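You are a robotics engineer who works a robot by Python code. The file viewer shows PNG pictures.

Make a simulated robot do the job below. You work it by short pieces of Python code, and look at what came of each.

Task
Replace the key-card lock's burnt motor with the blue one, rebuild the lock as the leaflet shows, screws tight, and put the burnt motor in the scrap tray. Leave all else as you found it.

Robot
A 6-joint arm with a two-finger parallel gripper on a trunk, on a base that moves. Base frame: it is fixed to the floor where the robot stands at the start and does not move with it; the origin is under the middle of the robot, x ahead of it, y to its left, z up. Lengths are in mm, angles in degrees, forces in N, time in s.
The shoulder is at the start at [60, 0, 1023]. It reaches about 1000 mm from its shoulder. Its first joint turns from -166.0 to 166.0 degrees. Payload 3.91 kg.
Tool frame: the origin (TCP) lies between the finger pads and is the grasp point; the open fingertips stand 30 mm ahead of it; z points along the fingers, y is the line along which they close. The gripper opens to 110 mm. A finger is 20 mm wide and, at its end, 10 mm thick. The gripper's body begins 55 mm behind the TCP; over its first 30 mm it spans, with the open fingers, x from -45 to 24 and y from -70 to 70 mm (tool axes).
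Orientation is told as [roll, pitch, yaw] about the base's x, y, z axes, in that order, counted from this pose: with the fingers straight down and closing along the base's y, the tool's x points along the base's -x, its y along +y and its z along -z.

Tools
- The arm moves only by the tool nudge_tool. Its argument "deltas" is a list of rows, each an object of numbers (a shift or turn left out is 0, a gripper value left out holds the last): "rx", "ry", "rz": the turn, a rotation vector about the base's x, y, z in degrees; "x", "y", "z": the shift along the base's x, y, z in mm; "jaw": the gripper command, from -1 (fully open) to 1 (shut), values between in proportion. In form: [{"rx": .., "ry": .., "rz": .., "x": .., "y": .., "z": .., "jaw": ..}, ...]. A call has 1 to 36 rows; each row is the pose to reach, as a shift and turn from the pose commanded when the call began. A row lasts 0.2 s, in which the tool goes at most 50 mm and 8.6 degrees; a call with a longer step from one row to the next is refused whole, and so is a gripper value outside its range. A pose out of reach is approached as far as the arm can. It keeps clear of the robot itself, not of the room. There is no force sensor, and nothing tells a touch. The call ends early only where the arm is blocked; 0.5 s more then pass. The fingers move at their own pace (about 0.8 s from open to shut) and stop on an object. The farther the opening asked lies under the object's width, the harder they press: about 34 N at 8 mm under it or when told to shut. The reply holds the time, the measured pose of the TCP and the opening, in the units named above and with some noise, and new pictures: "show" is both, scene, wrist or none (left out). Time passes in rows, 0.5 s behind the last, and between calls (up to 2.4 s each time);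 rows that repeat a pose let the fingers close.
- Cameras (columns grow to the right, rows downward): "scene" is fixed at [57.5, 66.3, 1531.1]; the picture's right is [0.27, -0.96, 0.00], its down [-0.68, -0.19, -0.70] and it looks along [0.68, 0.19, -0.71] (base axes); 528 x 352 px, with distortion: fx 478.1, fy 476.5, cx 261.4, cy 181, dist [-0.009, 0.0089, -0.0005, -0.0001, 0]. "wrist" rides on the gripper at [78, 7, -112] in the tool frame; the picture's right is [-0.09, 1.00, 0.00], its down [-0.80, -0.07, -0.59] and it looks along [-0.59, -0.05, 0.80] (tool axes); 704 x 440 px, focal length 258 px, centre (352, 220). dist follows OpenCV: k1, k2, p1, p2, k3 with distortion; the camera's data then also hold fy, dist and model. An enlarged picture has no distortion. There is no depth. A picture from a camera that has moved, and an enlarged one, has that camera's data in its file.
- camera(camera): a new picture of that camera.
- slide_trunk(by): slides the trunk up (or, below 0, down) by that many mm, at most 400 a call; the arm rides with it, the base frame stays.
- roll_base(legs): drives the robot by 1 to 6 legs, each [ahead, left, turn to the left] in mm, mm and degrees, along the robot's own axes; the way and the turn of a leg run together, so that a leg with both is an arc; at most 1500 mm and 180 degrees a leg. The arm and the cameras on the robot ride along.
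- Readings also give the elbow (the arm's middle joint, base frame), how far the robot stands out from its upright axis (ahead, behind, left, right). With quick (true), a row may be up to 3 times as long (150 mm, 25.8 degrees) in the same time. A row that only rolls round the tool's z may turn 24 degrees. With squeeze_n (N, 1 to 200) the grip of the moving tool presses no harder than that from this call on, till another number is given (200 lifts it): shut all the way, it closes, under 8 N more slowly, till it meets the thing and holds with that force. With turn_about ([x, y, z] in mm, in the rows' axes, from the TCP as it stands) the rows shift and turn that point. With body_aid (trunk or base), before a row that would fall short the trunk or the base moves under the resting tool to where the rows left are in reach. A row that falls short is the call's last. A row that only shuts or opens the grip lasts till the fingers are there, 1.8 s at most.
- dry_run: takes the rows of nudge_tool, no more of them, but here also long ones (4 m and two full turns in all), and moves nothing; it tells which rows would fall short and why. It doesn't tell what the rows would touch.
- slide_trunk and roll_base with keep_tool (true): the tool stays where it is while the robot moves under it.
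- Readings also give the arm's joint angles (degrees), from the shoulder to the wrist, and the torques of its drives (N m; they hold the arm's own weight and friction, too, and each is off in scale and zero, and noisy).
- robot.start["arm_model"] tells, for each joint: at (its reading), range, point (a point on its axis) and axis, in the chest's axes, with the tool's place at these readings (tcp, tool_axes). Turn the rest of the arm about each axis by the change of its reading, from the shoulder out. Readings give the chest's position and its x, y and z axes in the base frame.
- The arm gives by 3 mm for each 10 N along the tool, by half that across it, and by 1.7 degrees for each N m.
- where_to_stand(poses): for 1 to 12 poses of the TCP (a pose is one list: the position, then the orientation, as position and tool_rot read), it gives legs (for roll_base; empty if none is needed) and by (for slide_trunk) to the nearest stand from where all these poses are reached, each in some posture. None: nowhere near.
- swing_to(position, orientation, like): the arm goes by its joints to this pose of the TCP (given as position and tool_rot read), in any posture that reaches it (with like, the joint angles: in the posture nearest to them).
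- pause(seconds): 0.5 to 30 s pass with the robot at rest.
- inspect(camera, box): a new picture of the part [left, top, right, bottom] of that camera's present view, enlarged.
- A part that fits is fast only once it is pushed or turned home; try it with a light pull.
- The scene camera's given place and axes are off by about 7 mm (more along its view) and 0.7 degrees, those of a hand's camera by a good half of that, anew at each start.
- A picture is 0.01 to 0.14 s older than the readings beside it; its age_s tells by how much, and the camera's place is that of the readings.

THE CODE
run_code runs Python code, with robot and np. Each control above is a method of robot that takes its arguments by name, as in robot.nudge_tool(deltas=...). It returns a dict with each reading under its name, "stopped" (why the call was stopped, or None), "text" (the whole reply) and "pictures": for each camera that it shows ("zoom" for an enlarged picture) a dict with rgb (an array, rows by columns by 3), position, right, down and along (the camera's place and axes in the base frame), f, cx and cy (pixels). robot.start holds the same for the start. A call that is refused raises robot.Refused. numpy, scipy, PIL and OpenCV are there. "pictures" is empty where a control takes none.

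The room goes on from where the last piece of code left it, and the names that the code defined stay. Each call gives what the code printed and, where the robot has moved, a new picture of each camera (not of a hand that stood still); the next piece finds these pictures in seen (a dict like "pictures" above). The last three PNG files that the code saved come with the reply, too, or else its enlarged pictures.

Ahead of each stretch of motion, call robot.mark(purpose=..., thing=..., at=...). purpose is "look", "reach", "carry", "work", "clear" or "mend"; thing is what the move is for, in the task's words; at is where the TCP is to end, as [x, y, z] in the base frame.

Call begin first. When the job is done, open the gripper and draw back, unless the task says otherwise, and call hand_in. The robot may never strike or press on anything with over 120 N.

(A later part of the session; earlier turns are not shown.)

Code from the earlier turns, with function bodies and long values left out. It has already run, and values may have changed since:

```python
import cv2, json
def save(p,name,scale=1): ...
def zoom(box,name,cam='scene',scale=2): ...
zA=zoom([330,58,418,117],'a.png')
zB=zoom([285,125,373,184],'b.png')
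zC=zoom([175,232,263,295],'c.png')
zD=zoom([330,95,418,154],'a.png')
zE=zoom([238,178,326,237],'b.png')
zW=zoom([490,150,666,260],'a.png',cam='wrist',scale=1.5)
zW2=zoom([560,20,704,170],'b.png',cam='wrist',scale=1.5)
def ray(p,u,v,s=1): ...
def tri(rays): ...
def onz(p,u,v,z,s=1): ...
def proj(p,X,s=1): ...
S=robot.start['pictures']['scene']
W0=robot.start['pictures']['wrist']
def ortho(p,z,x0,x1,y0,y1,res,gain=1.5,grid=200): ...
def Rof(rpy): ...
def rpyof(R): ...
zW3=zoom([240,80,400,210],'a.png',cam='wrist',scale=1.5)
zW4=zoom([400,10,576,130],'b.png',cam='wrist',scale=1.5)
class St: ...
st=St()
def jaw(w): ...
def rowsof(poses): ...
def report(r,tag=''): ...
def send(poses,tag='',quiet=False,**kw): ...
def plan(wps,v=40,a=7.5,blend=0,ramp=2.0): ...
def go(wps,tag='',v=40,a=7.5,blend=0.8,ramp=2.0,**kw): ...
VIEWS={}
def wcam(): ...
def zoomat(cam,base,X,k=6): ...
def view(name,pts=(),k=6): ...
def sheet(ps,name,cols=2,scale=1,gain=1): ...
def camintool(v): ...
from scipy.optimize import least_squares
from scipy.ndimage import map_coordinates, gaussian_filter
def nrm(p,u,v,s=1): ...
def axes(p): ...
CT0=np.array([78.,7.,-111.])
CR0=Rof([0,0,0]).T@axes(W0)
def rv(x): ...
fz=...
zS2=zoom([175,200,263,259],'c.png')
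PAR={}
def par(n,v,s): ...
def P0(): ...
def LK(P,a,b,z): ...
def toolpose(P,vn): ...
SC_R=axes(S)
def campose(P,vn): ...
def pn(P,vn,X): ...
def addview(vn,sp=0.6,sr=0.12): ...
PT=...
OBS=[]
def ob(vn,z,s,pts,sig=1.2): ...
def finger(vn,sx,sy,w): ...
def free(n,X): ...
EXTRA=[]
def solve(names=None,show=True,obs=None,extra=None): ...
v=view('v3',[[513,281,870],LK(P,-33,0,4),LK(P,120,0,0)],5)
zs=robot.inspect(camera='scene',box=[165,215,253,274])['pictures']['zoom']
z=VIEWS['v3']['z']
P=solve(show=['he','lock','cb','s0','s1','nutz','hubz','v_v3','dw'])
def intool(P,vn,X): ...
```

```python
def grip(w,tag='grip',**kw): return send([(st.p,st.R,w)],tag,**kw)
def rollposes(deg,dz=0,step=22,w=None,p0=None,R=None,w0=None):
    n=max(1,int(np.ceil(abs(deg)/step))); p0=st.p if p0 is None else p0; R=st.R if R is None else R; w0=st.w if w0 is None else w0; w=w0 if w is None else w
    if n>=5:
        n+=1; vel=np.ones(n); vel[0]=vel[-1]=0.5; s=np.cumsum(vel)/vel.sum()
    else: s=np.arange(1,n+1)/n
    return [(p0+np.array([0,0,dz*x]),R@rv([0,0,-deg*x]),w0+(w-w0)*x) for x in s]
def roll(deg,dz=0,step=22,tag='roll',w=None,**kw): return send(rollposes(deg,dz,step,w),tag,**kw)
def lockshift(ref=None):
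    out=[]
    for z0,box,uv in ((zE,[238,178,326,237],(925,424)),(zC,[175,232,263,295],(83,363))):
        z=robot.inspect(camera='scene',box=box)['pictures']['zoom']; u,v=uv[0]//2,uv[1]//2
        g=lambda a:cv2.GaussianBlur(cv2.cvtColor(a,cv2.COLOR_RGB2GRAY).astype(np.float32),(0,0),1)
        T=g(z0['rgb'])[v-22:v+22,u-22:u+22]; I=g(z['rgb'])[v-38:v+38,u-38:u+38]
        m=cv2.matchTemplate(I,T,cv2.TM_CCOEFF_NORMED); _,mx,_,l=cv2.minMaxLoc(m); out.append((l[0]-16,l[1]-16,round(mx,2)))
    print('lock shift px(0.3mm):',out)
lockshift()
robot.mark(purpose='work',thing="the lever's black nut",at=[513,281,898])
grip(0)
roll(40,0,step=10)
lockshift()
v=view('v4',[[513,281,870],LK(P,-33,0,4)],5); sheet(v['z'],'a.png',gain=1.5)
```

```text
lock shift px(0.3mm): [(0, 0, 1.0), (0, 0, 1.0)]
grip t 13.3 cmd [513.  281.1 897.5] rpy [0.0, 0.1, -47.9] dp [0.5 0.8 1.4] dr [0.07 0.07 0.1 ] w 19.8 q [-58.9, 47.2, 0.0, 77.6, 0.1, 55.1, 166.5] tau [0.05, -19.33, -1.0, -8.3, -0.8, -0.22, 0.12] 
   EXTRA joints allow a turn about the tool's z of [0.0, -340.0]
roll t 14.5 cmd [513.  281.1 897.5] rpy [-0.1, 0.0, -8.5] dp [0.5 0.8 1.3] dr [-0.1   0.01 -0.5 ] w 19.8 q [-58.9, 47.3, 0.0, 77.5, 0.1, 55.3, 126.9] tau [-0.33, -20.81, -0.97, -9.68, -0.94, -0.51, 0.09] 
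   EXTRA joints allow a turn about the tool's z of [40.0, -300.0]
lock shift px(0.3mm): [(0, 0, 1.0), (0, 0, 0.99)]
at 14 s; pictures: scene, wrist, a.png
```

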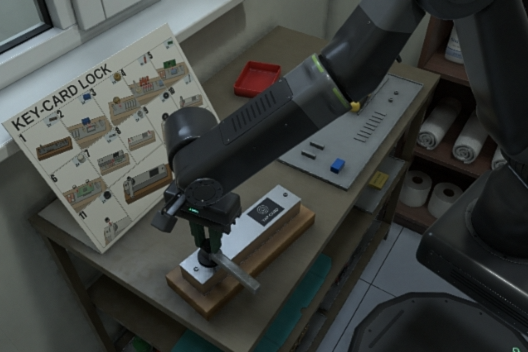

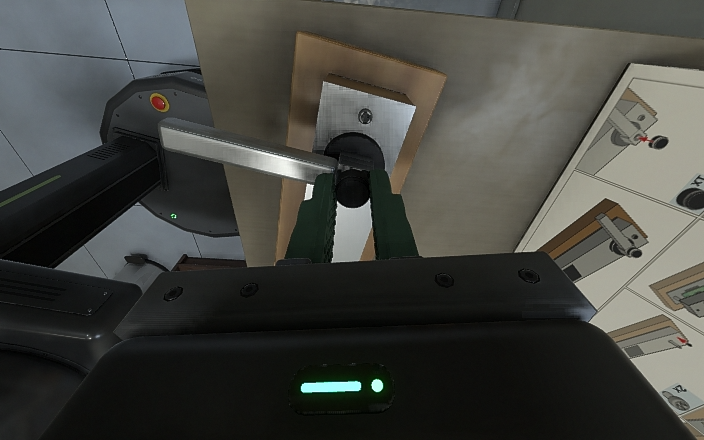

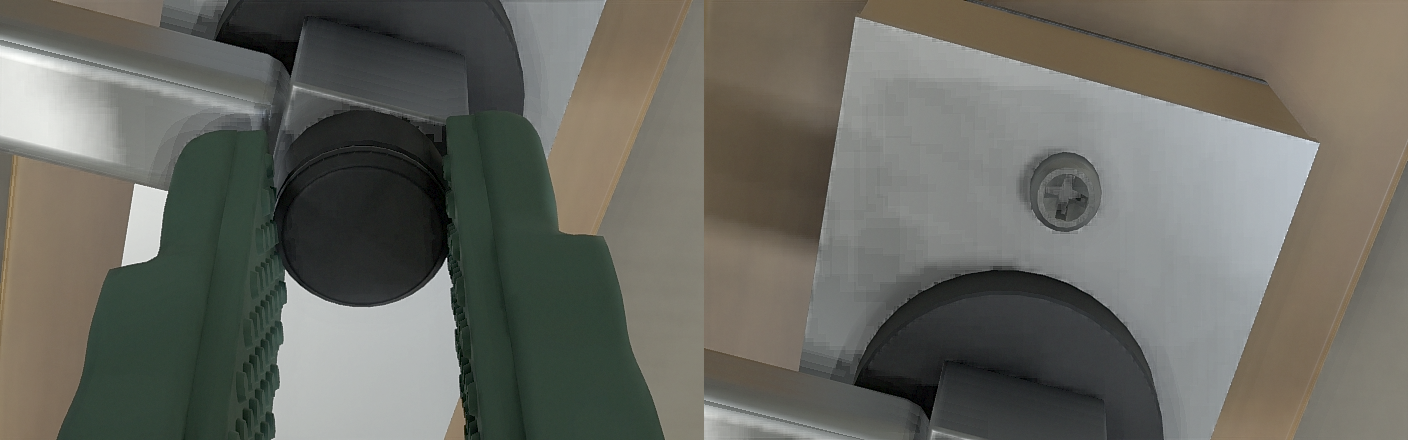

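```python
try:
    roll(150,0.6)
except robot.Refused as e:
    print('refused',e); roll(150,0)
v=view('v5',[[513,281,870],LK(P,-33,0,4),LK(P,60,0,0)],5)
roll(144,0)
v2=view('v6',[[513,281,870],LK(P,-33,0,4)],5); sheet(v['z'][:2]+v2['z'],'a.png',gain=1.5)
lockshift()
```

```text
roll t 16.4 cmd [513.  281.1 898.1] rpy [-0.2, 0.3, 141.9] dp [-0.8 -1.2  1.2] dr [-0.03 -0.36 -0.1 ] w 19.8 q [-59.1, 47.2, 0.0, 77.5, -0.4, 55.4, -23.0] tau [-1.11, -21.42, -0.72, -11.23, -0.7, -0.87, 0.09] 
   EXTRA joints allow a turn about the tool's z of [190.0, -150.0]
roll t 18.6 cmd [513.  281.1 898.1] rpy [0.4, -0.3, -73.8] dp [ 0.3 -1.9  0.2] dr [-0.18 -0.47  0.2 ] w 19.8 q [-59.1, 47.2, 0.0, 77.6, -0.4, 55.4, -167.3] tau [-1.24, -20.11, -1.01, -11.62, -0.48, -1.7, 0.03] 
   EXTRA joints allow a turn about the tool's z of [340.0, 0.0]
lock shift px(0.3mm): [(0, 0, 1.0), (0, 0, 1.0)]
at 19 s; pictures: scene, wrist, a.png
```

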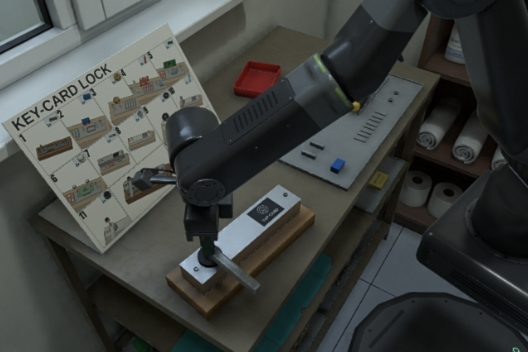

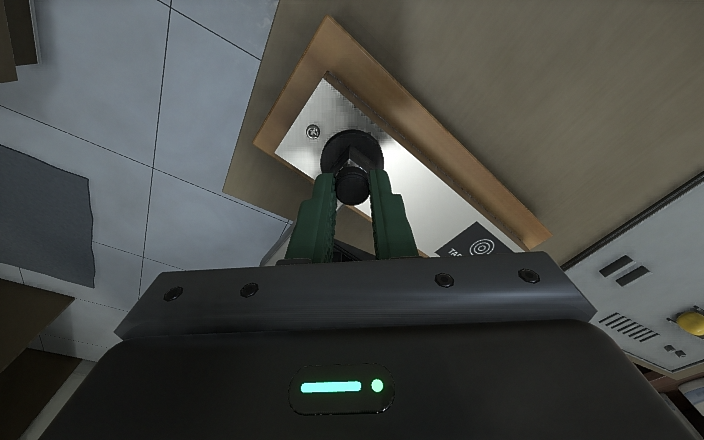

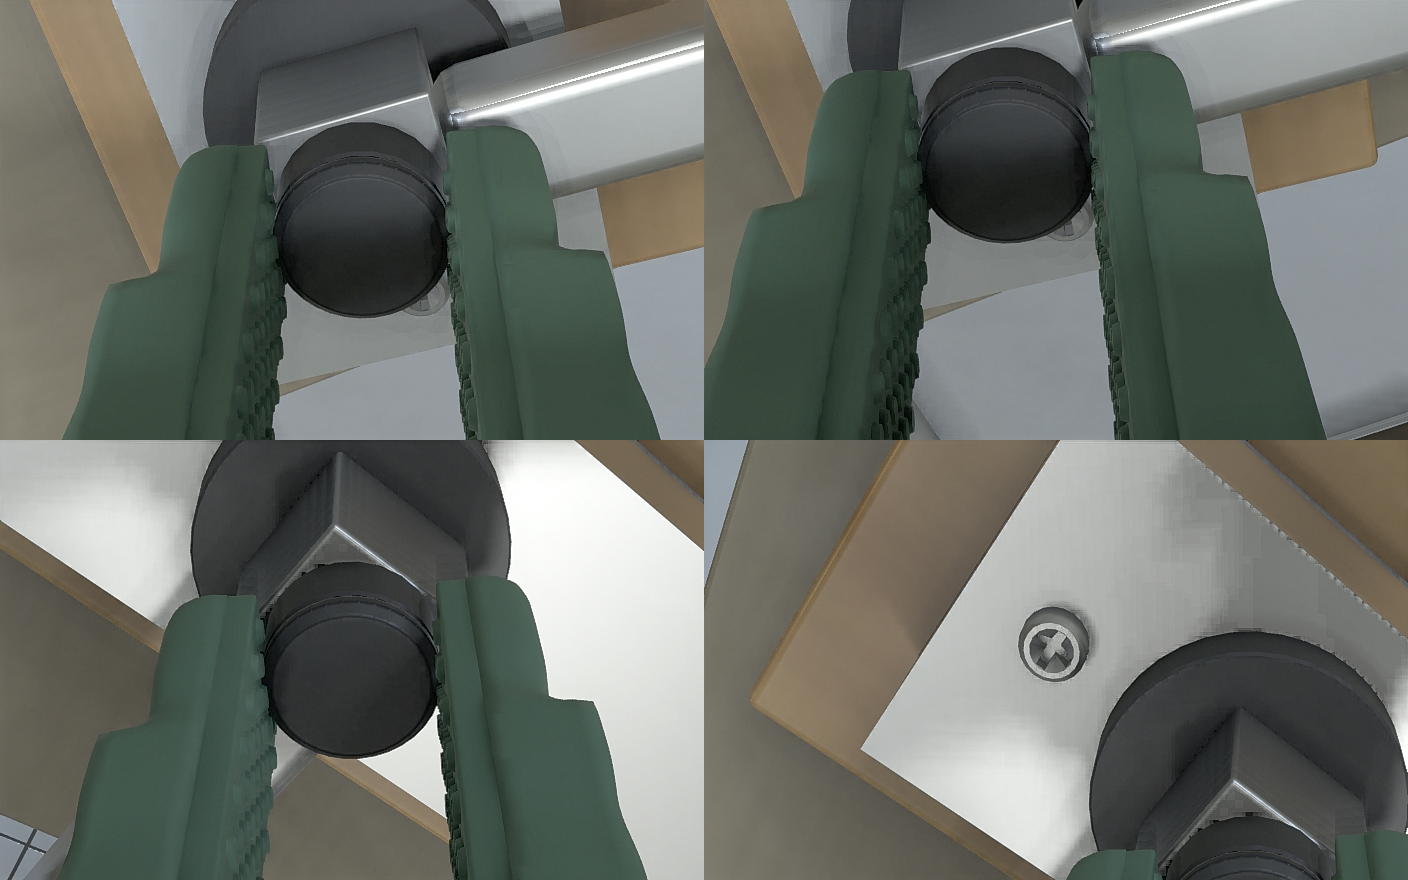

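```python
def mosaic(vn,k=3.5,box=(130,0,600,270)):
    w,h=704/k,440/k; nx=int(np.ceil((box[2]-box[0])/(w-12))); ny=int(np.ceil((box[3]-box[1])/(h-12)))
    for l in np.linspace(box[0],box[2]-w,nx):
        for t in np.linspace(box[1],box[3]-h,ny):
            VIEWS[vn]['z'].append(robot.inspect(camera='wrist',box=[int(l),int(t),int(l+w),int(t+h)])['pictures']['zoom'])
VIEWS['S']=dict(z=[zE,zC,zA,zB,zD])
def topix(z,q): return np.stack([q[...,0]*z['f']+z['cx']-0.5,q[...,1]*z.get('fy',z['f'])+z['cy']-0.5],-1)
def prep(z):
    if '_g' not in z:
        a=z['rgb'].astype(np.float32); z['_g']=gaussian_filter(np.sqrt(a.mean(2)+4)*16,0.8)
        b=gaussian_filter(a,(1.5,1.5,0)); m=((b[...,1]>b[...,0]*1.25+2)&(b[...,1]>b[...,2]*1.08)).astype(np.uint8)
        z['_m']=cv2.dilate(m,np.ones((9,9),np.uint8))
    return z
def edges(P,vn,fn,ts,pol=0,rng=1.5,thr=3,mask=True,sig=1.0,zs=None):
    """rng in base-picture px; pol: +1 if brighter on the left of the curve's direction (seen from above)"""
    ts=np.array(ts,float); q=pn(P,vn,fn(P,ts)); q2=pn(P,vn,fn(P,ts+1e-3)); out=[]
    f0=478 if vn=='S' or vn.startswith('S') else 258
    for t,a,b in zip(ts,q,q2):
        tg=(b-a)/np.linalg.norm(b-a); n=np.array([tg[1],-tg[0]])
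        if f0==258 and a[1]*258+220>272-(a[0]*258+352-160)*0.05-4: continue
        for z in sorted(zs or VIEWS[vn]['z'],key=lambda z:-z['f']):
            px=topix(z,a); R_=rng*z['f']/f0; H,W=z['rgb'].shape[:2]; mg=R_+5
            if not(mg<px[0]<W-mg and mg<px[1]<H-mg): continue
            prep(z); s=np.arange(-R_-1,R_+1.01,0.25); pts=px+s[:,None,None]*n+np.arange(-2,3)[None,:,None]*tg
            pr=map_coordinates(z['_g'],[pts[...,1],pts[...,0]],order=1).mean(1); g=np.gradient(pr,0.25); g=gaussian_filter(g,1.5)
            g=np.abs(g) if pol==0 else g*pol; i=np.argmax(g)
            e=px+s[i]*n
            if 3<i<len(s)-4 and g[i]>thr and not(mask and z['_m'][int(e[1]),int(e[0])]): out.append((t,a+s[i]*n/z['f'],n,sig/z['f']))
            break
    if not out: return None
    T,Q,N,Sg=[np.array(x) for x in zip(*out)]
    f=lambda P:((pn(P,vn,fn(P,T))-Q)*N).sum(1)/Sg
    f.Q=Q; f.vn=vn; f.n=len(T); return f
def seg(A,B): return lambda P,t: PT[A](P)+(PT[B](P)-PT[A](P))*t[:,None]
def circ(c,r): return lambda P,t: c(P)+np.squeeze(r(P))*np.stack([np.cos(t),np.sin(t),0*t],-1)
def lockedges(P,vn,rng=1.5,sig=1.2):
    E=[]
    for A,B,n in (('covNR','covFR',40),('covFR','covFL',12),('covFL','covNL',40),('covNL','covNR',12)): E.append(edges(P,vn,seg(A,B),np.linspace(.03,.97,n),1,rng,sig=sig))
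    for A,B in (('lab3','lab2'),('lab2','lab1'),('lab1','lab4'),('lab4','lab3')): E.append(edges(P,vn,seg(A,B),np.linspace(.08,.92,8),-1,rng,thr=6,sig=sig))
    return [e for e in E if e]
def overlay(P,vn,z,curves=(),pts=(),E=(),gain=1.4,sc=1):
    im=(255*(z['rgb']/255.)**(1/gain)).astype(np.uint8); im=cv2.resize(im,None,fx=sc,fy=sc,interpolation=cv2.INTER_CUBIC) if sc!=1 else im.copy()
    F=lambda q:np.round(((topix(z,q)+.5)*sc-.5)*16).astype(np.int32)
    for c in curves: cv2.polylines(im,[F(pn(P,vn,c))],False,(255,0,0),1,cv2.LINE_AA,4)
    for X in pts: u=F(pn(P,vn,X)); cv2.drawMarker(im,(int(u[0]/16+.5),int(u[1]/16+.5)),(255,255,0),0,9,1)
    for e in E:
        if e.vn==vn:
            for u in F(e.Q): cv2.circle(im,(int(u[0]),int(u[1])),24,(0,255,255),-1,cv2.LINE_AA,4)
    return im
TT=np.linspace(0,2*np.pi,61)
def ring(X,r): return np.array(X)+r*np.stack([np.cos(TT),np.sin(TT),0*TT],-1)
mosaic('v6')
for k in ('v4','v5','v6'): addview(k,1.0,0.25)
z=VIEWS['v4']['z']; ob('v4',z[1],1,dict(covNR=(152,17),covNL=(615,143),s0=(362,198)))
z=VIEWS['v5']['z']; ob('v5',z[0],1,dict(hFR=(429,93)),2)
z=VIEWS['v6']['z']; ob('v6',z[1],1,dict(covNR=(157,308),s0=(350,210))); ob('v6',z[0],1,dict(hNL=(336,86)),2)
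P=solve(show=False)
ED={}
for it,rg in enumerate((2,1)):
    for k in ('S','vs','v1','v2','v3','v4','v5','v6'): ED[k]=lockedges(P,k,rg)
    EXTRA[:]=[e for k in ED for e in ED[k]]
    P=solve(show=(['he','sc','lock','cb','ca0','ca1','s0','s1','nutz','hubz','v_v1','v_v2','v_v3','v_v4','v_v5','v_v6','dw'] if it else False))
print({k:(sum(e.n for e in ED[k]),round(float(np.median(np.abs(np.concatenate([e(P) for e in ED[k]])))),2)) for k in ED})
sheet([overlay(P,k,VIEWS[k]['z'][0],[ring(PT['nut'](P),9),ring(LK(P,0,0,P['hubz']),10)],[PT['nut'](P)],ED[k]) for k in ('v3','v4','v5','v6')],'a.png')
```

```text
rms 0.7203946281607332 [('v2', 'hNR', [1.7, 2.4]), ('v2', 'hFR', [2.3, 0.1]), ('v2', 'f_v2_-1_-1', [0.9, 2.4]), ('v3', 'hNL', [1.5, -2.8]), ('v3', 'covNL', [-2.8, 0.9])]
rms 0.7955107891886576 [('v2', 'hNR', [1.8, 2.5]), ('v2', 'hFR', [2.4, 0.3]), ('v2', 'f_v2_-1_-1', [0.9, 2.4]), ('v3', 'hNL', [1.7, -3.3]), ('v3', 'covNL', [-3.2, 0.5])]
he [-2.15 -0.05  2.94  0.4   0.04 -0.28] +- [0.46 0.35 0.67 0.11 0.11 0.1 ]
sc [ 5.52 -2.63 -5.19  0.04  0.21 -0.49] +- [1.85 1.96 2.63 0.13 0.14 0.11]
lock [513.21 281.24 832.96 -27.12] +- [0.37 0.35 0.74 0.1 ]
ca0 [-46.27] +- [0.18]
ca1 [215.95] +- [0.64]
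cb [29.55] +- [0.09]
s0 [-33.03] +- [0.18]
s1 [202.82] +- [0.64]
hubz [31.19] +- [0.32]
nutz [42.95] +- [0.41]
v_v1 [-0.26  0.33  0.65  0.05 -0.03  0.13] +- [0.46 0.43 0.44 0.11 0.11 0.07]
v_v2 [ 0.02 -0.16  0.07 -0.08  0.19  0.05] +- [0.37 0.36 0.36 0.1  0.12 0.07]
dw [1.9] +- [0.32]
v_v3 [ 0.09  0.09 -0.45 -0.13  0.02  0.01] +- [0.34 0.37 0.37 0.12 0.11 0.08]
v_v4 [-0.13  0.1  -0.11  0.1   0.   -0.53] +- [0.4  0.41 0.41 0.23 0.22 0.09]
v_v5 [ 0.23  0.4  -0.07 -0.34 -0.01 -0.37] +- [0.55 0.51 0.41 0.25 0.2  0.09]
v_v6 [ 0.29 -0.77 -0.17 -0.25 -0.43  0.23] +- [0.37 0.43 0.41 0.22 0.16 0.08]
rms 0.7963739580619857 [('v2', 'hNR', [1.8, 2.5]), ('v2', 'hFR', [2.4, 0.3]), ('v2', 'f_v2_-1_-1', [0.9, 2.4]), ('v3', 'hNL', [1.8, -3.3]), ('v3', 'covNL', [-3.2, 0.5])]
{'S': (121, 0.05), 'vs': (104, 0.03), 'v1': (104, 0.02), 'v2': (91, 0.15), 'v3': (42, 0.02), 'v4': (29, 0.03), 'v5': (23, 0.1), 'v6': (70, 0.06)}
at 19 s; pictures: a.png
```

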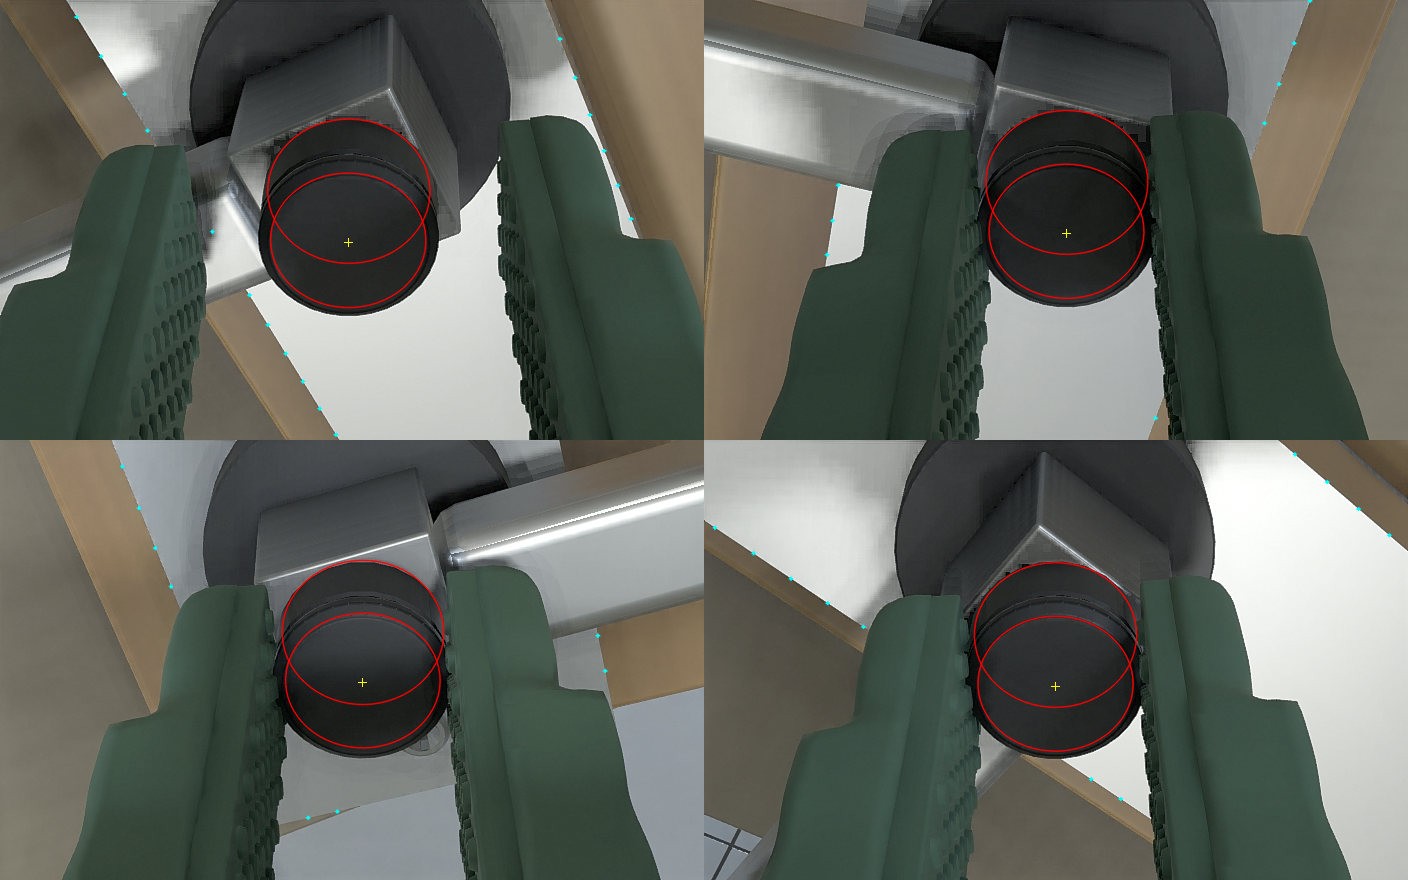

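```python
def fitview(vn,rgs=(3,1.2),sp=1.0,sr=0.25,show=True):
    if 'v_'+vn not in PAR: addview(vn,sp,sr)
    P=P0()
    for rg in rgs:
        ED[vn]=lockedges(P,vn,rg); P=solve(['v_'+vn],False,[],ED[vn])
    if show and ED[vn]: print(vn,'delta',P['v_'+vn],'n',sum(e.n for e in ED[vn]),'med',round(float(np.median(np.abs(np.concatenate([e(P) for e in ED[vn]])))),2))
    return P
go([(st.p+[0,0,3],)],'pull',v=2,ramp=1)
v=view('v7',[[513,281,870]],5); mosaic('v7'); P=fitview('v7')
sheet([overlay(P,k,VIEWS[k]['z'][0],[ring(PT['nut'](P),9),ring(LK(P,0,0,P['hubz']),10)],[PT['nut'](P)],ED[k]) for k in ('v6','v7')],'a.png')
```

```text
pull t 19.3 cmd [513.  281.1 901.1] rpy [0.2, -0.5, -73.6] dp [ 0.3 -1.8 -2.8] dr [-0.42 -0.33  0.4 ] w 19.8 q [-59.0, 47.2, 0.0, 77.5, 0.0, 55.7, -167.7] tau [-0.82, -24.51, -0.98, -14.43, -1.1, -1.93, 0.03] 
   EXTRA joints allow a turn about the tool's z of [340.0, 0.0]
v7 delta [ 0.35 -1.08 -2.69 -0.1  -0.27  0.29] n 71 med 0.14
at 19 s; pictures: scene, wrist, a.png
```

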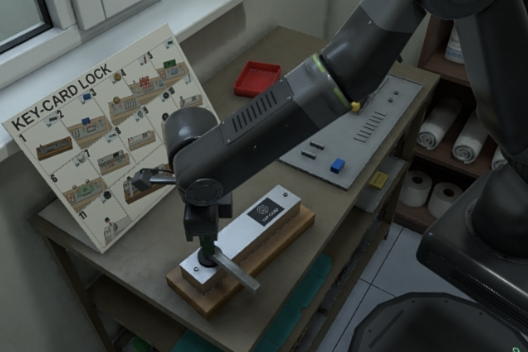

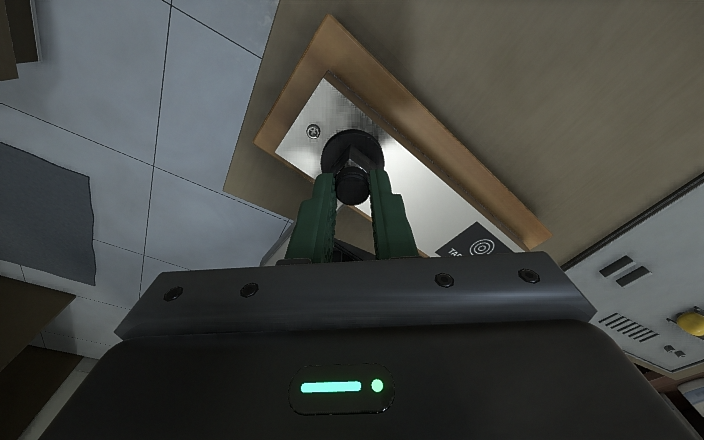

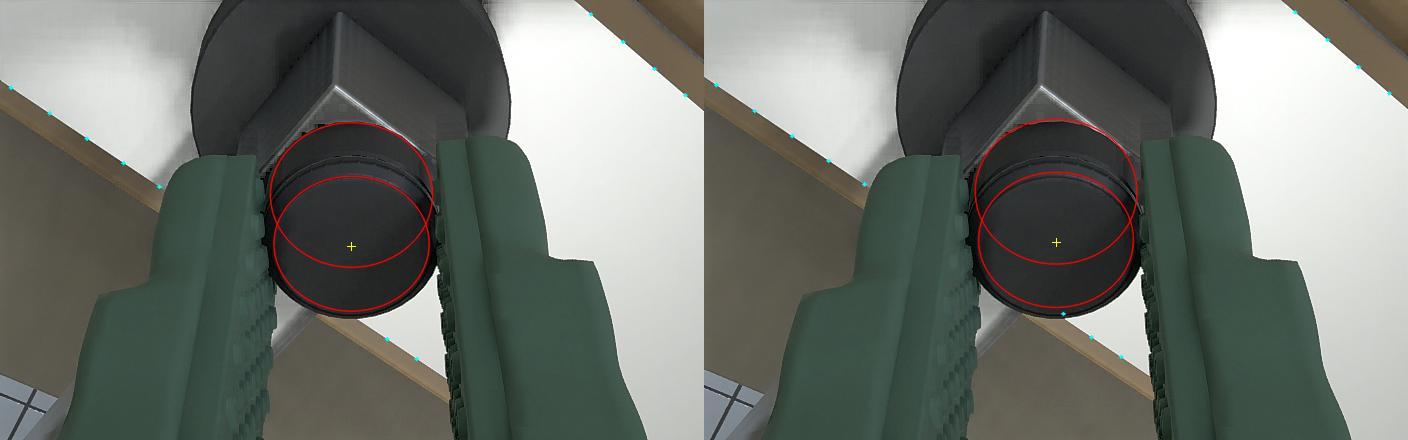

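```python
ims=[]
for k in ('v3','v4','v5','v6'):
    z=VIEWS[k]['z'][0]; c=topix(z,pn(P,k,PT['nut'](P))).astype(int)
    a=z['rgb'][c[1]-125:c[1]+95,c[0]-110:c[0]+110].astype(np.float32).mean(2)
    d=gaussian_filter(a,1.0)-gaussian_filter(a,10); ims.append(cv2.resize(np.dstack([np.clip(128+d*30,0,255).astype(np.uint8)]*3),None,fx=2,fy=2))
sheet(ims,'a.png')
```

```text
at 19 s; pictures: a.png
```

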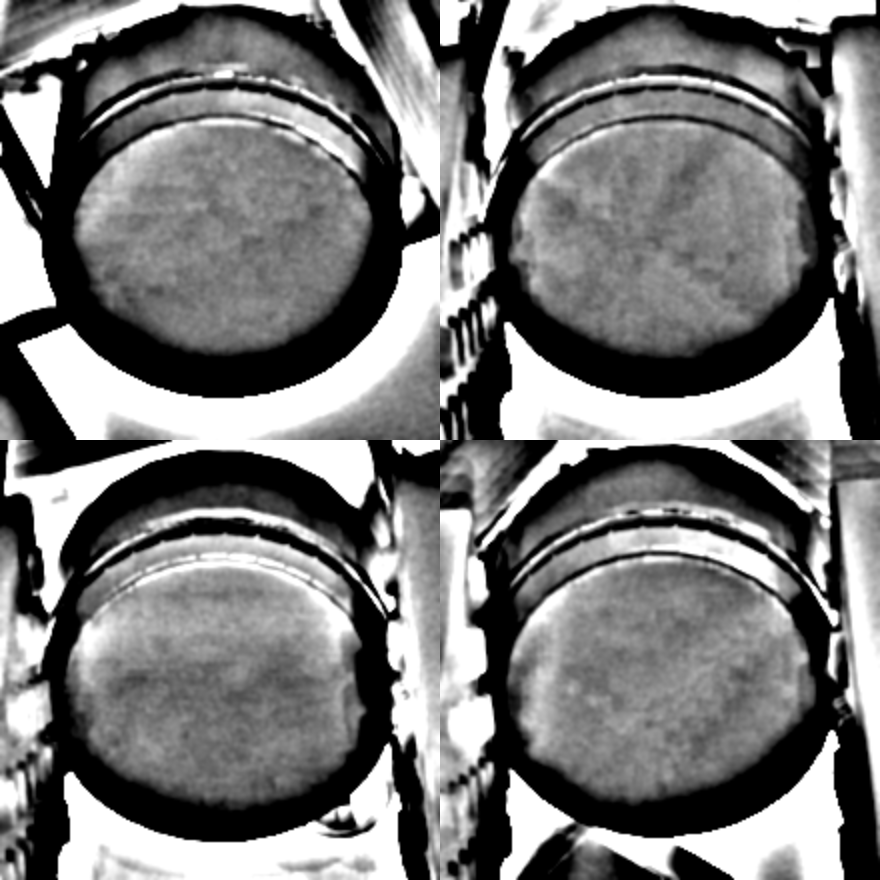

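```python
NUT=np.array([513.2,281.2,897.5])
def regrip(deg,p,wopen,wclose=0,tag='regrip'):
    ps=[(st.p*0.5+np.array(p)*0.5,st.R,wopen),(np.array(p,float),st.R,wopen)]
    send([(st.p,st.R,wopen)],tag,quiet=True)
    send(rollposes(deg,p[2]-st.p[2],23,p0=np.array([p[0],p[1],st.p[2]])),tag)
regrip(-334,NUT,30)
v=view('v8',[[513,281,870]],5); mosaic('v8'); P=fitview('v8')
grip(0)
roll(334,1.5)
v=view('v9',[[513,281,870]],5); mosaic('v9'); P=fitview('v9')
sheet([overlay(P,k,VIEWS[k]['z'][0],[ring(PT['nut'](P),9),ring(LK(P,0,0,P['hubz']),10)],[PT['nut'](P)],ED[k]) for k in ('v8','v9')],'a.png')
```

```text
regrip t 23.7 cmd [513.2 281.2 897.5] rpy [0.0, 0.1, -48.1] dp [ 0.  -0.7  2.8] dr [ 0.07  0.07 -0.1 ] w 30.6 q [-59.0, 47.1, 0.0, 77.7, 0.1, 55.2, 166.6] tau [0.3, -19.12, -1.02, -8.88, -0.99, -0.14, 0.04] 
   EXTRA joints allow a turn about the tool's z of [0.0, -340.0]
v8 delta [-0.67 -0.61  0.75 -0.08  0.03 -0.07] n 49 med 0.05
grip t 24.5 cmd [513.2 281.2 897.5] rpy [0.0, 0.0, -48.1] dp [-0.2 -1.9  1. ] dr [ 0.   0.  -0.1] w 19.8 q [-59.0, 47.2, 0.0, 77.6, 0.0, 55.2, 166.6] tau [-0.46, -19.35, -0.89, -8.91, -0.45, -0.03, 0.06] 
   EXTRA joints allow a turn about the tool's z of [0.0, -340.0]
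roll t 28.3 cmd [513.2 281.2 899. ] rpy [0.2, -0.2, -73.8] dp [-0.6 -1.   1.5] dr [-0.14 -0.25  0.2 ] w 19.7 q [-59.1, 47.2, 0.0, 77.6, -0.1, 55.6, -167.3] tau [-0.92, -20.39, -0.82, -11.67, -0.65, -1.93, 0.03] 
   EXTRA joints allow a turn about the tool's z of [340.0, 0.0]
v9 delta [ 0.13 -1.29 -0.32 -0.13 -0.39 -0.04] n 73 med 0.09
at 28 s; pictures: scene, wrist, a.png
```

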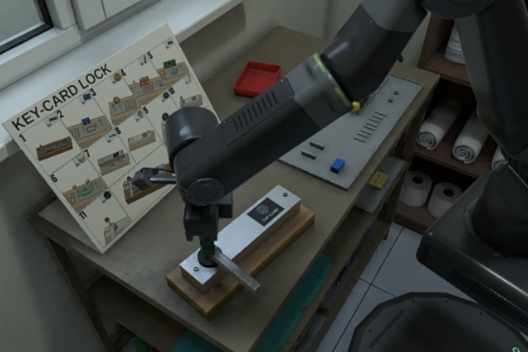

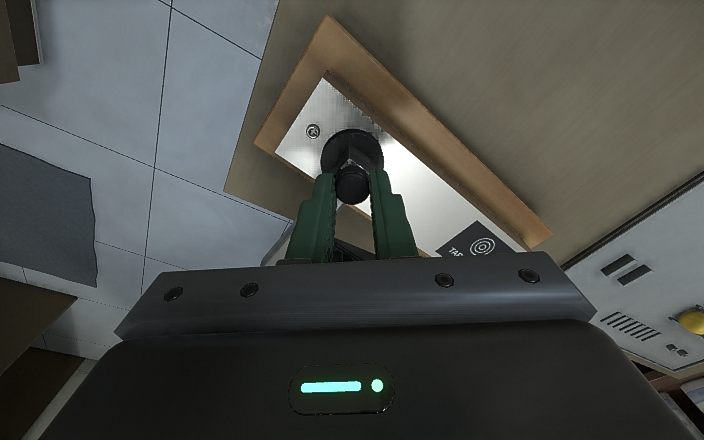

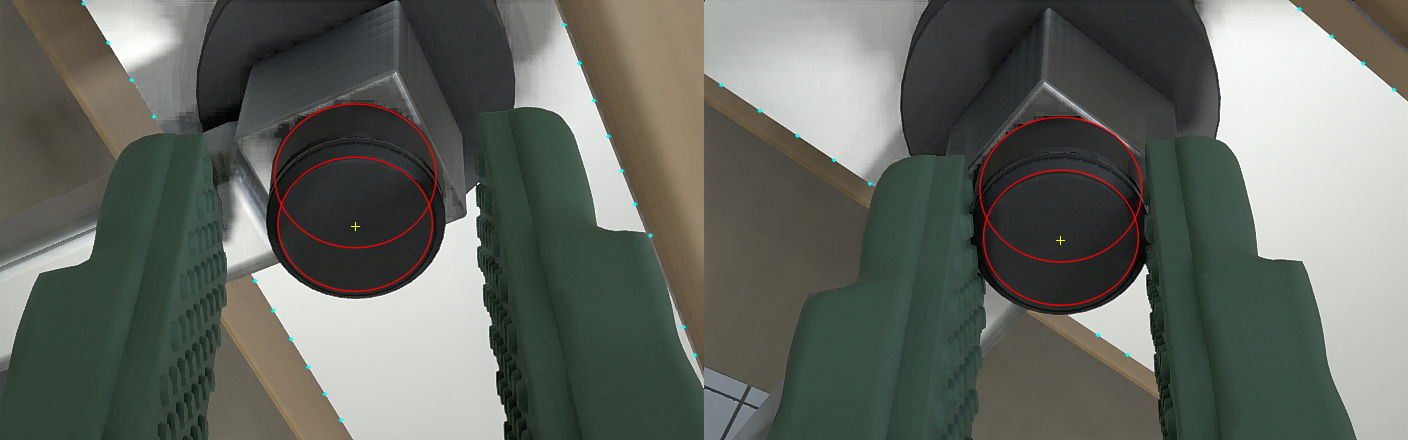

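```python
go([(st.p+[0,0,6],)],'pull',v=2,ramp=1)
v=view('v10',[[513,281,870]],5); mosaic('v10'); 
PAR['v_v10']=[np.array([0,0,-3.,0,0,0]),np.array([0,0,-3.,0,0,0]),np.array([1,1,4,.3,.3,.3])]
P=fitview('v10',(5,3,1.2)); lockshift()
sheet([overlay(P,k,VIEWS[k]['z'][0],[ring(PT['nut'](P),9),ring(LK(P,0,0,P['hubz']),10)],[PT['nut'](P)],ED[k]) for k in ('v9','v10')],'a.png')
```

```text
pull t 29.4 cmd [513.2 281.2 905. ] rpy [0.0, -0.3, -73.9] dp [ 0.4 -0.8  0.1] dr [-0.29 -0.08  0.1 ] w 19.7 q [-59.0, 46.6, 0.0, 77.3, 0.1, 56.2, -167.5] tau [0.36, -19.81, -0.94, -9.7, -0.9, -0.7, 0.08] 
   EXTRA joints allow a turn about the tool's z of [340.0, 0.0]
v10 delta [-0.38 -0.84 -0.49 -0.17 -0.22 -0.02] n 77 med 0.05
lock shift px(0.3mm): [(0, 0, 1.0), (0, 1, 0.99)]
at 29 s; pictures: scene, wrist, a.png
```

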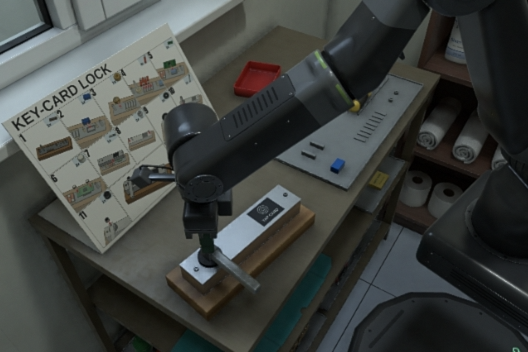

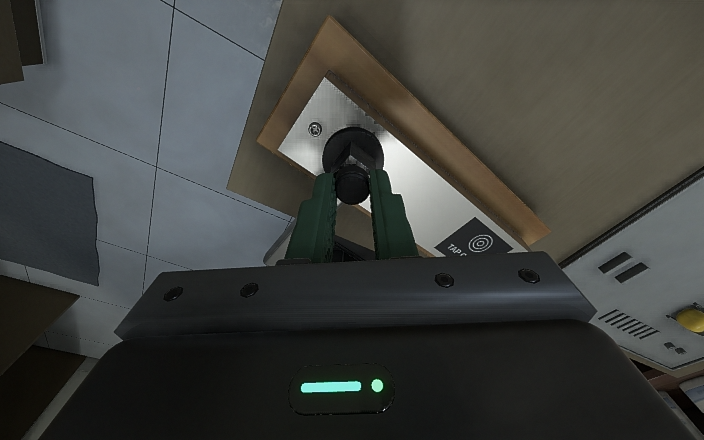

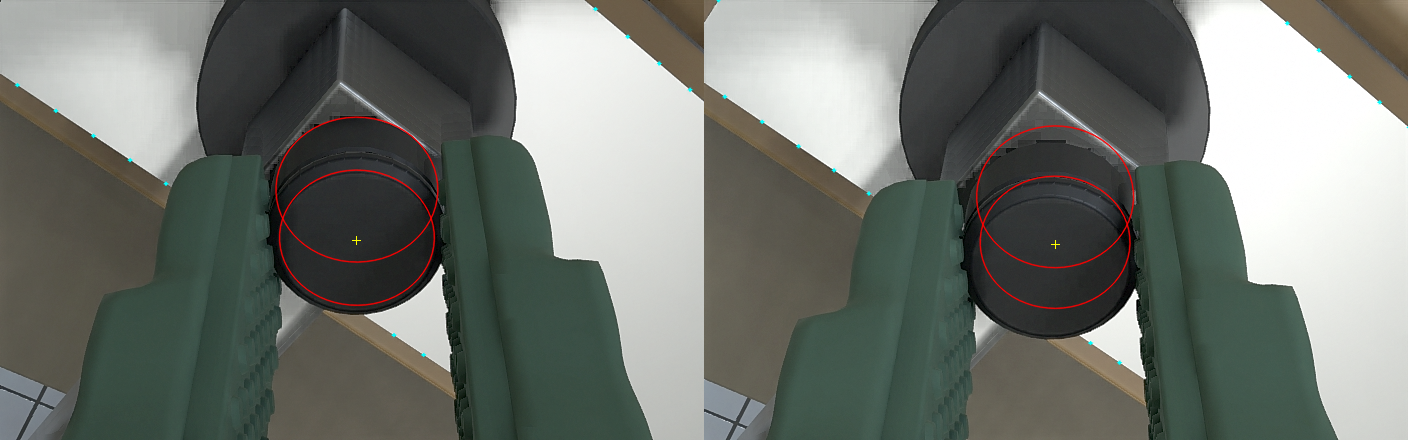

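```python
def wray(P,vn,z,u,v,s=1):
    c,R=campose(P,vn); d=R@np.append(nrm(z,u,v,s),1); return c,d/np.linalg.norm(d)
def wz(P,vn,z,u,v,zz,s=1):
    c,d=wray(P,vn,z,u,v,s); return c+d*(zz-c[2])/d[2]
def hgt(P,vn,z,u,v,XY,s=1):
    c,d=wray(P,vn,z,u,v,s); t=(np.array(XY[:2])-c[:2])@d[:2]/(d[:2]@d[:2]); return c+t*d
for n in ('mA','mB','mC','mD','cup1','cup2','sdtip','sdhole'): print(n,P['p_'+n])
print('motor bottoms',hgt(P,'S',zB,541,551,P['p_mA'],2),hgt(P,'S',zB,632,590,P['p_mB'],2),hgt(P,'v0',zW4,609,262,P['p_mD'],1.5),hgt(P,'v0',zW4,611,170,P['p_mC'],1.5))
def t2(a,b): return tri([wray(P,'S',*a,2),wray(P,'v0',*b,1.5)])
MP={}
for n,a,b in (('blkB_top_fn',(zB,473,244),(zW4,514,500)),('blkB_top_nn',(zB,456,264),(zW4,543,491)),('blkB_bot_nn',(zB,453,303),(zW4,525,484)),('blkB_top_nf',(zB,298,202),(zW4,540,625)),('blkA_top_nn',(zB,359,379),(zW4,704,442)),('blkA_top_nf',(zB,198,313),(zW4,694,582)),('blkA_bot_nn',(zB,355,418),(zW4,684,436)),
   ('rest_top_nn',(zA,314,204),(zW3,449,585)),('rest_top_fn',(zA,370,147),(zW3,367,604)),('rest_bot_nn',(zA,312,226),(zW3,443,571)),('railR_top0',(zA,335,676),(zW3,813,231)),('railR_top1',(zA,704,239),(zW3,237,406)),('railL_top1',(zA,553,188),(zW3,289,503)),('cell7',(zD,662,241),(zW3,642,61))):
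    X,e=t2(a,b); MP[n]=X; print(n,X,np.round(e,2))
print('table z',P['lock'][2]+P['tz'], 'nut in tool',intool(P,'v9',PT['nut'](P)))
TA=np.radians(-18.2); U=np.array([np.cos(TA),np.sin(TA),0]); N=np.array([-np.sin(TA),np.cos(TA),0])
d=MP['railR_top1']-MP['railR_top0']; print('rail dir',np.degrees(np.arctan2(d[1],d[0])))
def un(X): return np.array([X@U,X@N,X[2]])
def T(u,n,z): return u*U+n*N+np.array([0,0,z])
for n in MP: print(n,un(MP[n]))
for n in ('mA','mB','mC','mD','cup1','cup2','sdtip','sdhole'): print(n,un(P['p_'+n]))
for n,(u,v) in dict(matA=(236,142),matB=(347,190),matC=(423,83),matD=(329,54),leafA=(104,253),leafB=(229,137)).items(): print(n,un(wz(P,'S',S,u,v,762)))
```

```text
mA [855.95 120.26 779.07]
mB [850.22 101.91 779.22]
mC [881.98  91.15 779.33]
mD [888.08 109.56 779.41]
cup1 [1164.3     9.83  772.12]
cup2 [1202.31   -2.63  772.25]
sdtip [1277.03   40.56  769.62]
sdhole [1096.25  103.28  795.67]
motor bottoms [855.98 119.85 764.83] [850.24 101.5  764.63] [888.28 109.77 764.65] [881.96  91.12 763.6 ]
blkB_top_fn [928.35 146.63 774.92] [0.1 0.1]
blkB_top_nn [921.38 148.8  775.05] [0.11 0.11]
blkB_bot_nn [921.8  148.69 764.54] [0.09 0.09]
blkB_top_nf [932.72 183.06 774.25] [0.22 0.22]
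blkA_top_nn [883.4  161.01 774.94] [0.09 0.09]
blkA_top_nf [894.57 195.5  774.59] [0.29 0.29]
blkA_bot_nn [883.47 161.14 764.66] [0.08 0.08]
rest_top_nn [1253.41  114.77  773.24] [1.64 1.64]
rest_top_fn [1285.41  104.87  770.56] [1.29 1.29]
rest_bot_nn [1256.44  113.44  764.52] [0.35 0.35]
railR_top0 [1078.87   86.05  768.11] [0.57 0.57]
railR_top1 [1268.61   23.54  768.71] [0.61 0.61]
railL_top1 [1280.39   59.81  769.1 ] [0.32 0.32]
cell7 [1094.03   17.34  768.08] [0.05 0.05]
table z [761.38] nut in tool [ 1.4   0.11 22.76]
rail dir -18.234412815024616
blkB_top_fn [836.11 429.25 774.92]
blkB_top_nn [828.81 429.13 775.05]
blkB_bot_nn [829.24 429.16 764.54]
blkB_top_nf [828.88 465.22 774.25]
blkA_top_nn [788.92 428.87 774.94]
blkA_top_nf [788.75 465.12 774.59]
blkA_bot_nn [788.94 429.02 764.66]
rest_top_nn [1154.85  500.51  773.24]
rest_top_fn [1188.35  501.1   770.56]
rest_bot_nn [1158.15  500.19  764.52]
railR_top0 [998.02 418.71 768.11]
railR_top1 [1197.79  418.59  768.71]
railL_top1 [1197.65  456.73  769.1 ]
cell7 [1033.89  358.17  768.08]
mA [775.57 381.58 779.07]
mB [775.86 362.36 779.22]
mC [809.39 362.06 779.33]
mD [809.43 381.45 779.41]
cup1 [1102.98  372.99  772.12]
cup2 [1142.98  373.03  772.25]
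sdtip [1200.47  437.39  769.62]
sdhole [1009.15  440.51  795.67]
matA [741.24 619.   762.  ]
matB [744.51 321.7  762.  ]
matC [1235.03  328.97  762.  ]
matD [1227.58  621.17  762.  ]
leafA [330.5  641.14 762.  ]
leafB [747.04 644.33 762.  ]
at 29 s; pictures: none, as the robot has not moved
```

```python
ZM=764.6
NUTP=T(780,530,ZM+34.6)
robot.mark(purpose='carry',thing="the lever's black cap",at=NUTP.round().tolist())
go([(st.p+[0,0,28],None,None,14),(T(640,490,930),215),(NUTP+[0,0,40],175),(NUTP+[0,0,8],175,None,18)],'carry')
v=view('v11',[NUTP-[0,0,30],MP['blkA_top_nf']],5); mosaic('v11')
zS3=zoom([175,215,263,274],'b.png')
sheet(v['z'][:2],'a.png',gain=1.4)
```

```text
carry t 34.1 cmd [906.52 259.86 807.2 ] rpy [0.2, 0.1, 175.1] dp [ 1.48 -2.46  2.3 ] dr [-0.21 -0.08  0.1 ] w 19.7 q [-16.7, 54.0, 0.0, 84.2, -0.3, 41.8, -98.6] tau [0.22, -20.36, -1.1, -6.24, -0.88, -0.37, 0.1] 
   EXTRA joints allow a turn about the tool's z of [270.0, -70.0]
5.97 times; it has an f, cx and cy of its own
at 34 s; pictures: scene, wrist, b.png, a.png
```

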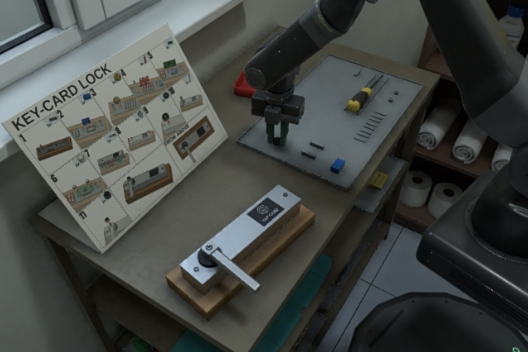

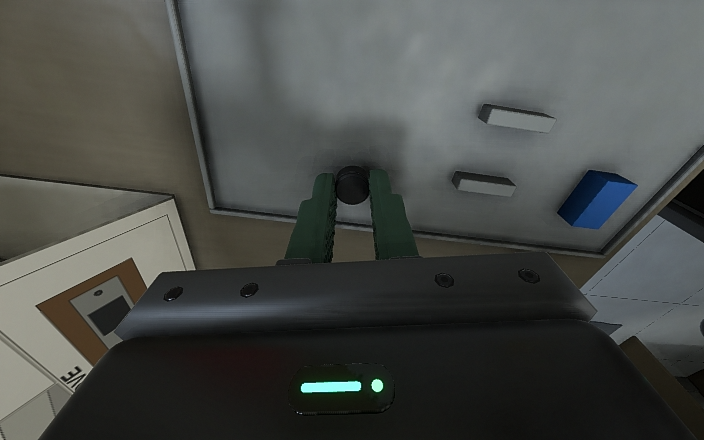

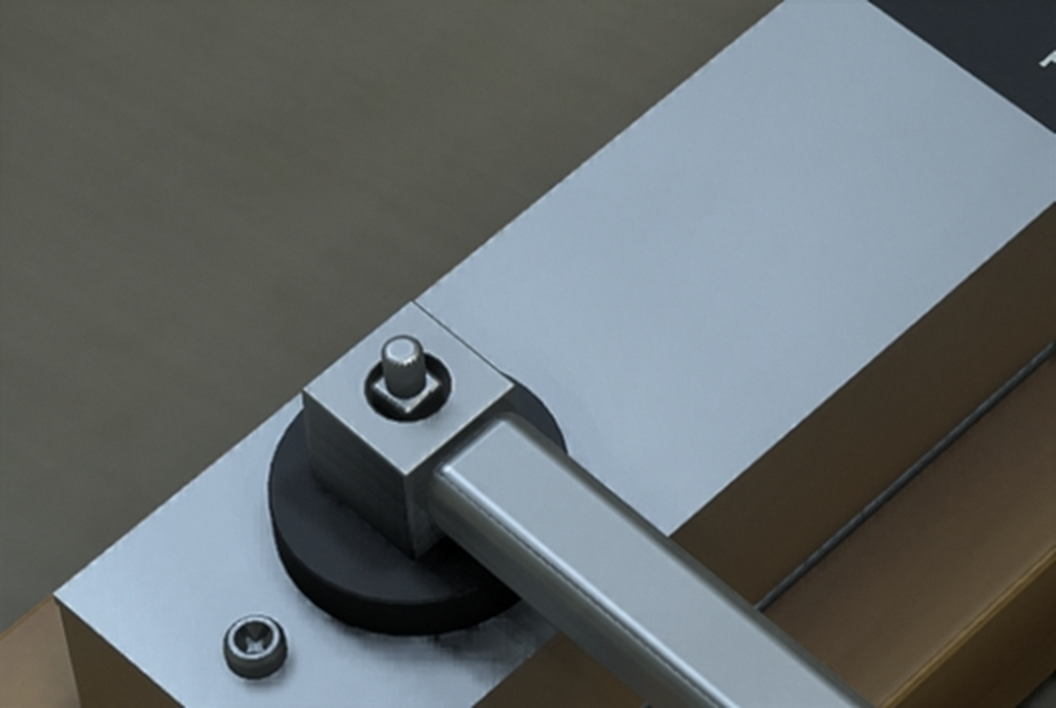

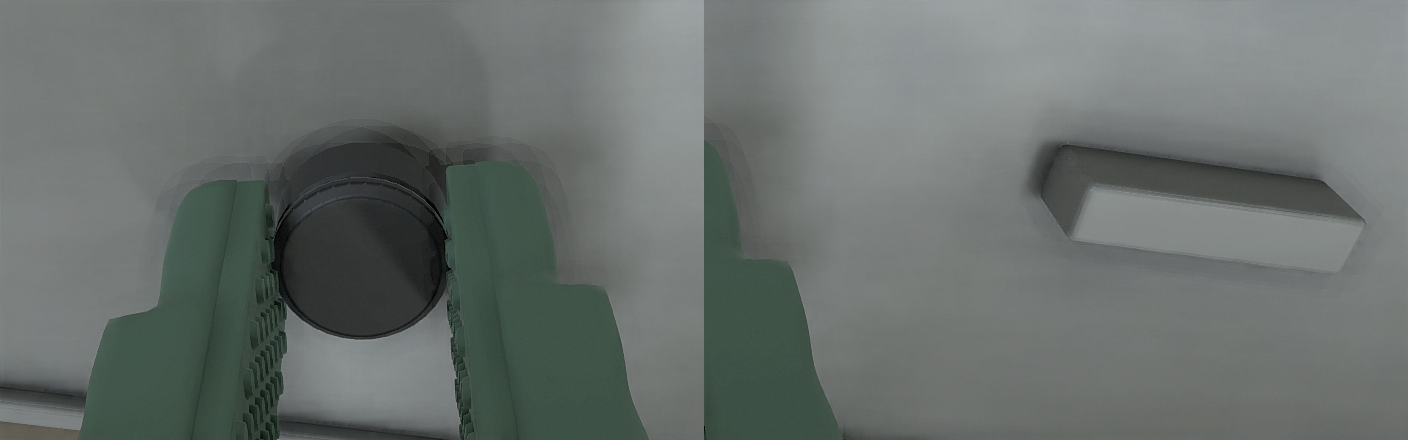

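```python
par('mot',[869,105.5,779.2,-18.2],[20,20,20,5]); par('motd',[17,10,14.5],5)
def MK(P,a,b,z,k='mot'):
    x,y,z0,t=P[k]; c,s=np.cos(np.radians(t)),np.sin(np.radians(t)); return np.array([x+c*a-s*b,y+s*a+c*b,z0+z])
for n,(sa,sb) in dict(mA=(-1,1),mB=(-1,-1),mC=(1,-1),mD=(1,1)).items():
    PT[n]=lambda P,sa=sa,sb=sb:MK(P,sa*P['motd'][0],sb*P['motd'][1],0); PT[n+'b']=lambda P,sa=sa,sb=sb:MK(P,sa*P['motd'][0],sb*P['motd'][1],-P['motd'][2]); PAR.pop('p_'+n,None)
addview('v11',1.5,0.25)
zm=zoomat('wrist',VIEWS['v11']['base'],(597,200),5); VIEWS['v11']['z'].append(zm)
P=solve(['mot','motd'],False,[o for o in OBS if o[1] in('mA','mB','mC','mD')],[])
sheet([overlay(P,'v11',zm,[],[PT[n](P) for n in ('mA','mB','mC','mD','mAb','mBb','mCb','mDb')])],'a.png',cols=1,scale=1.5)
```

```text
rms 0.24686002454491565 []
at 34 s; pictures: a.png
```

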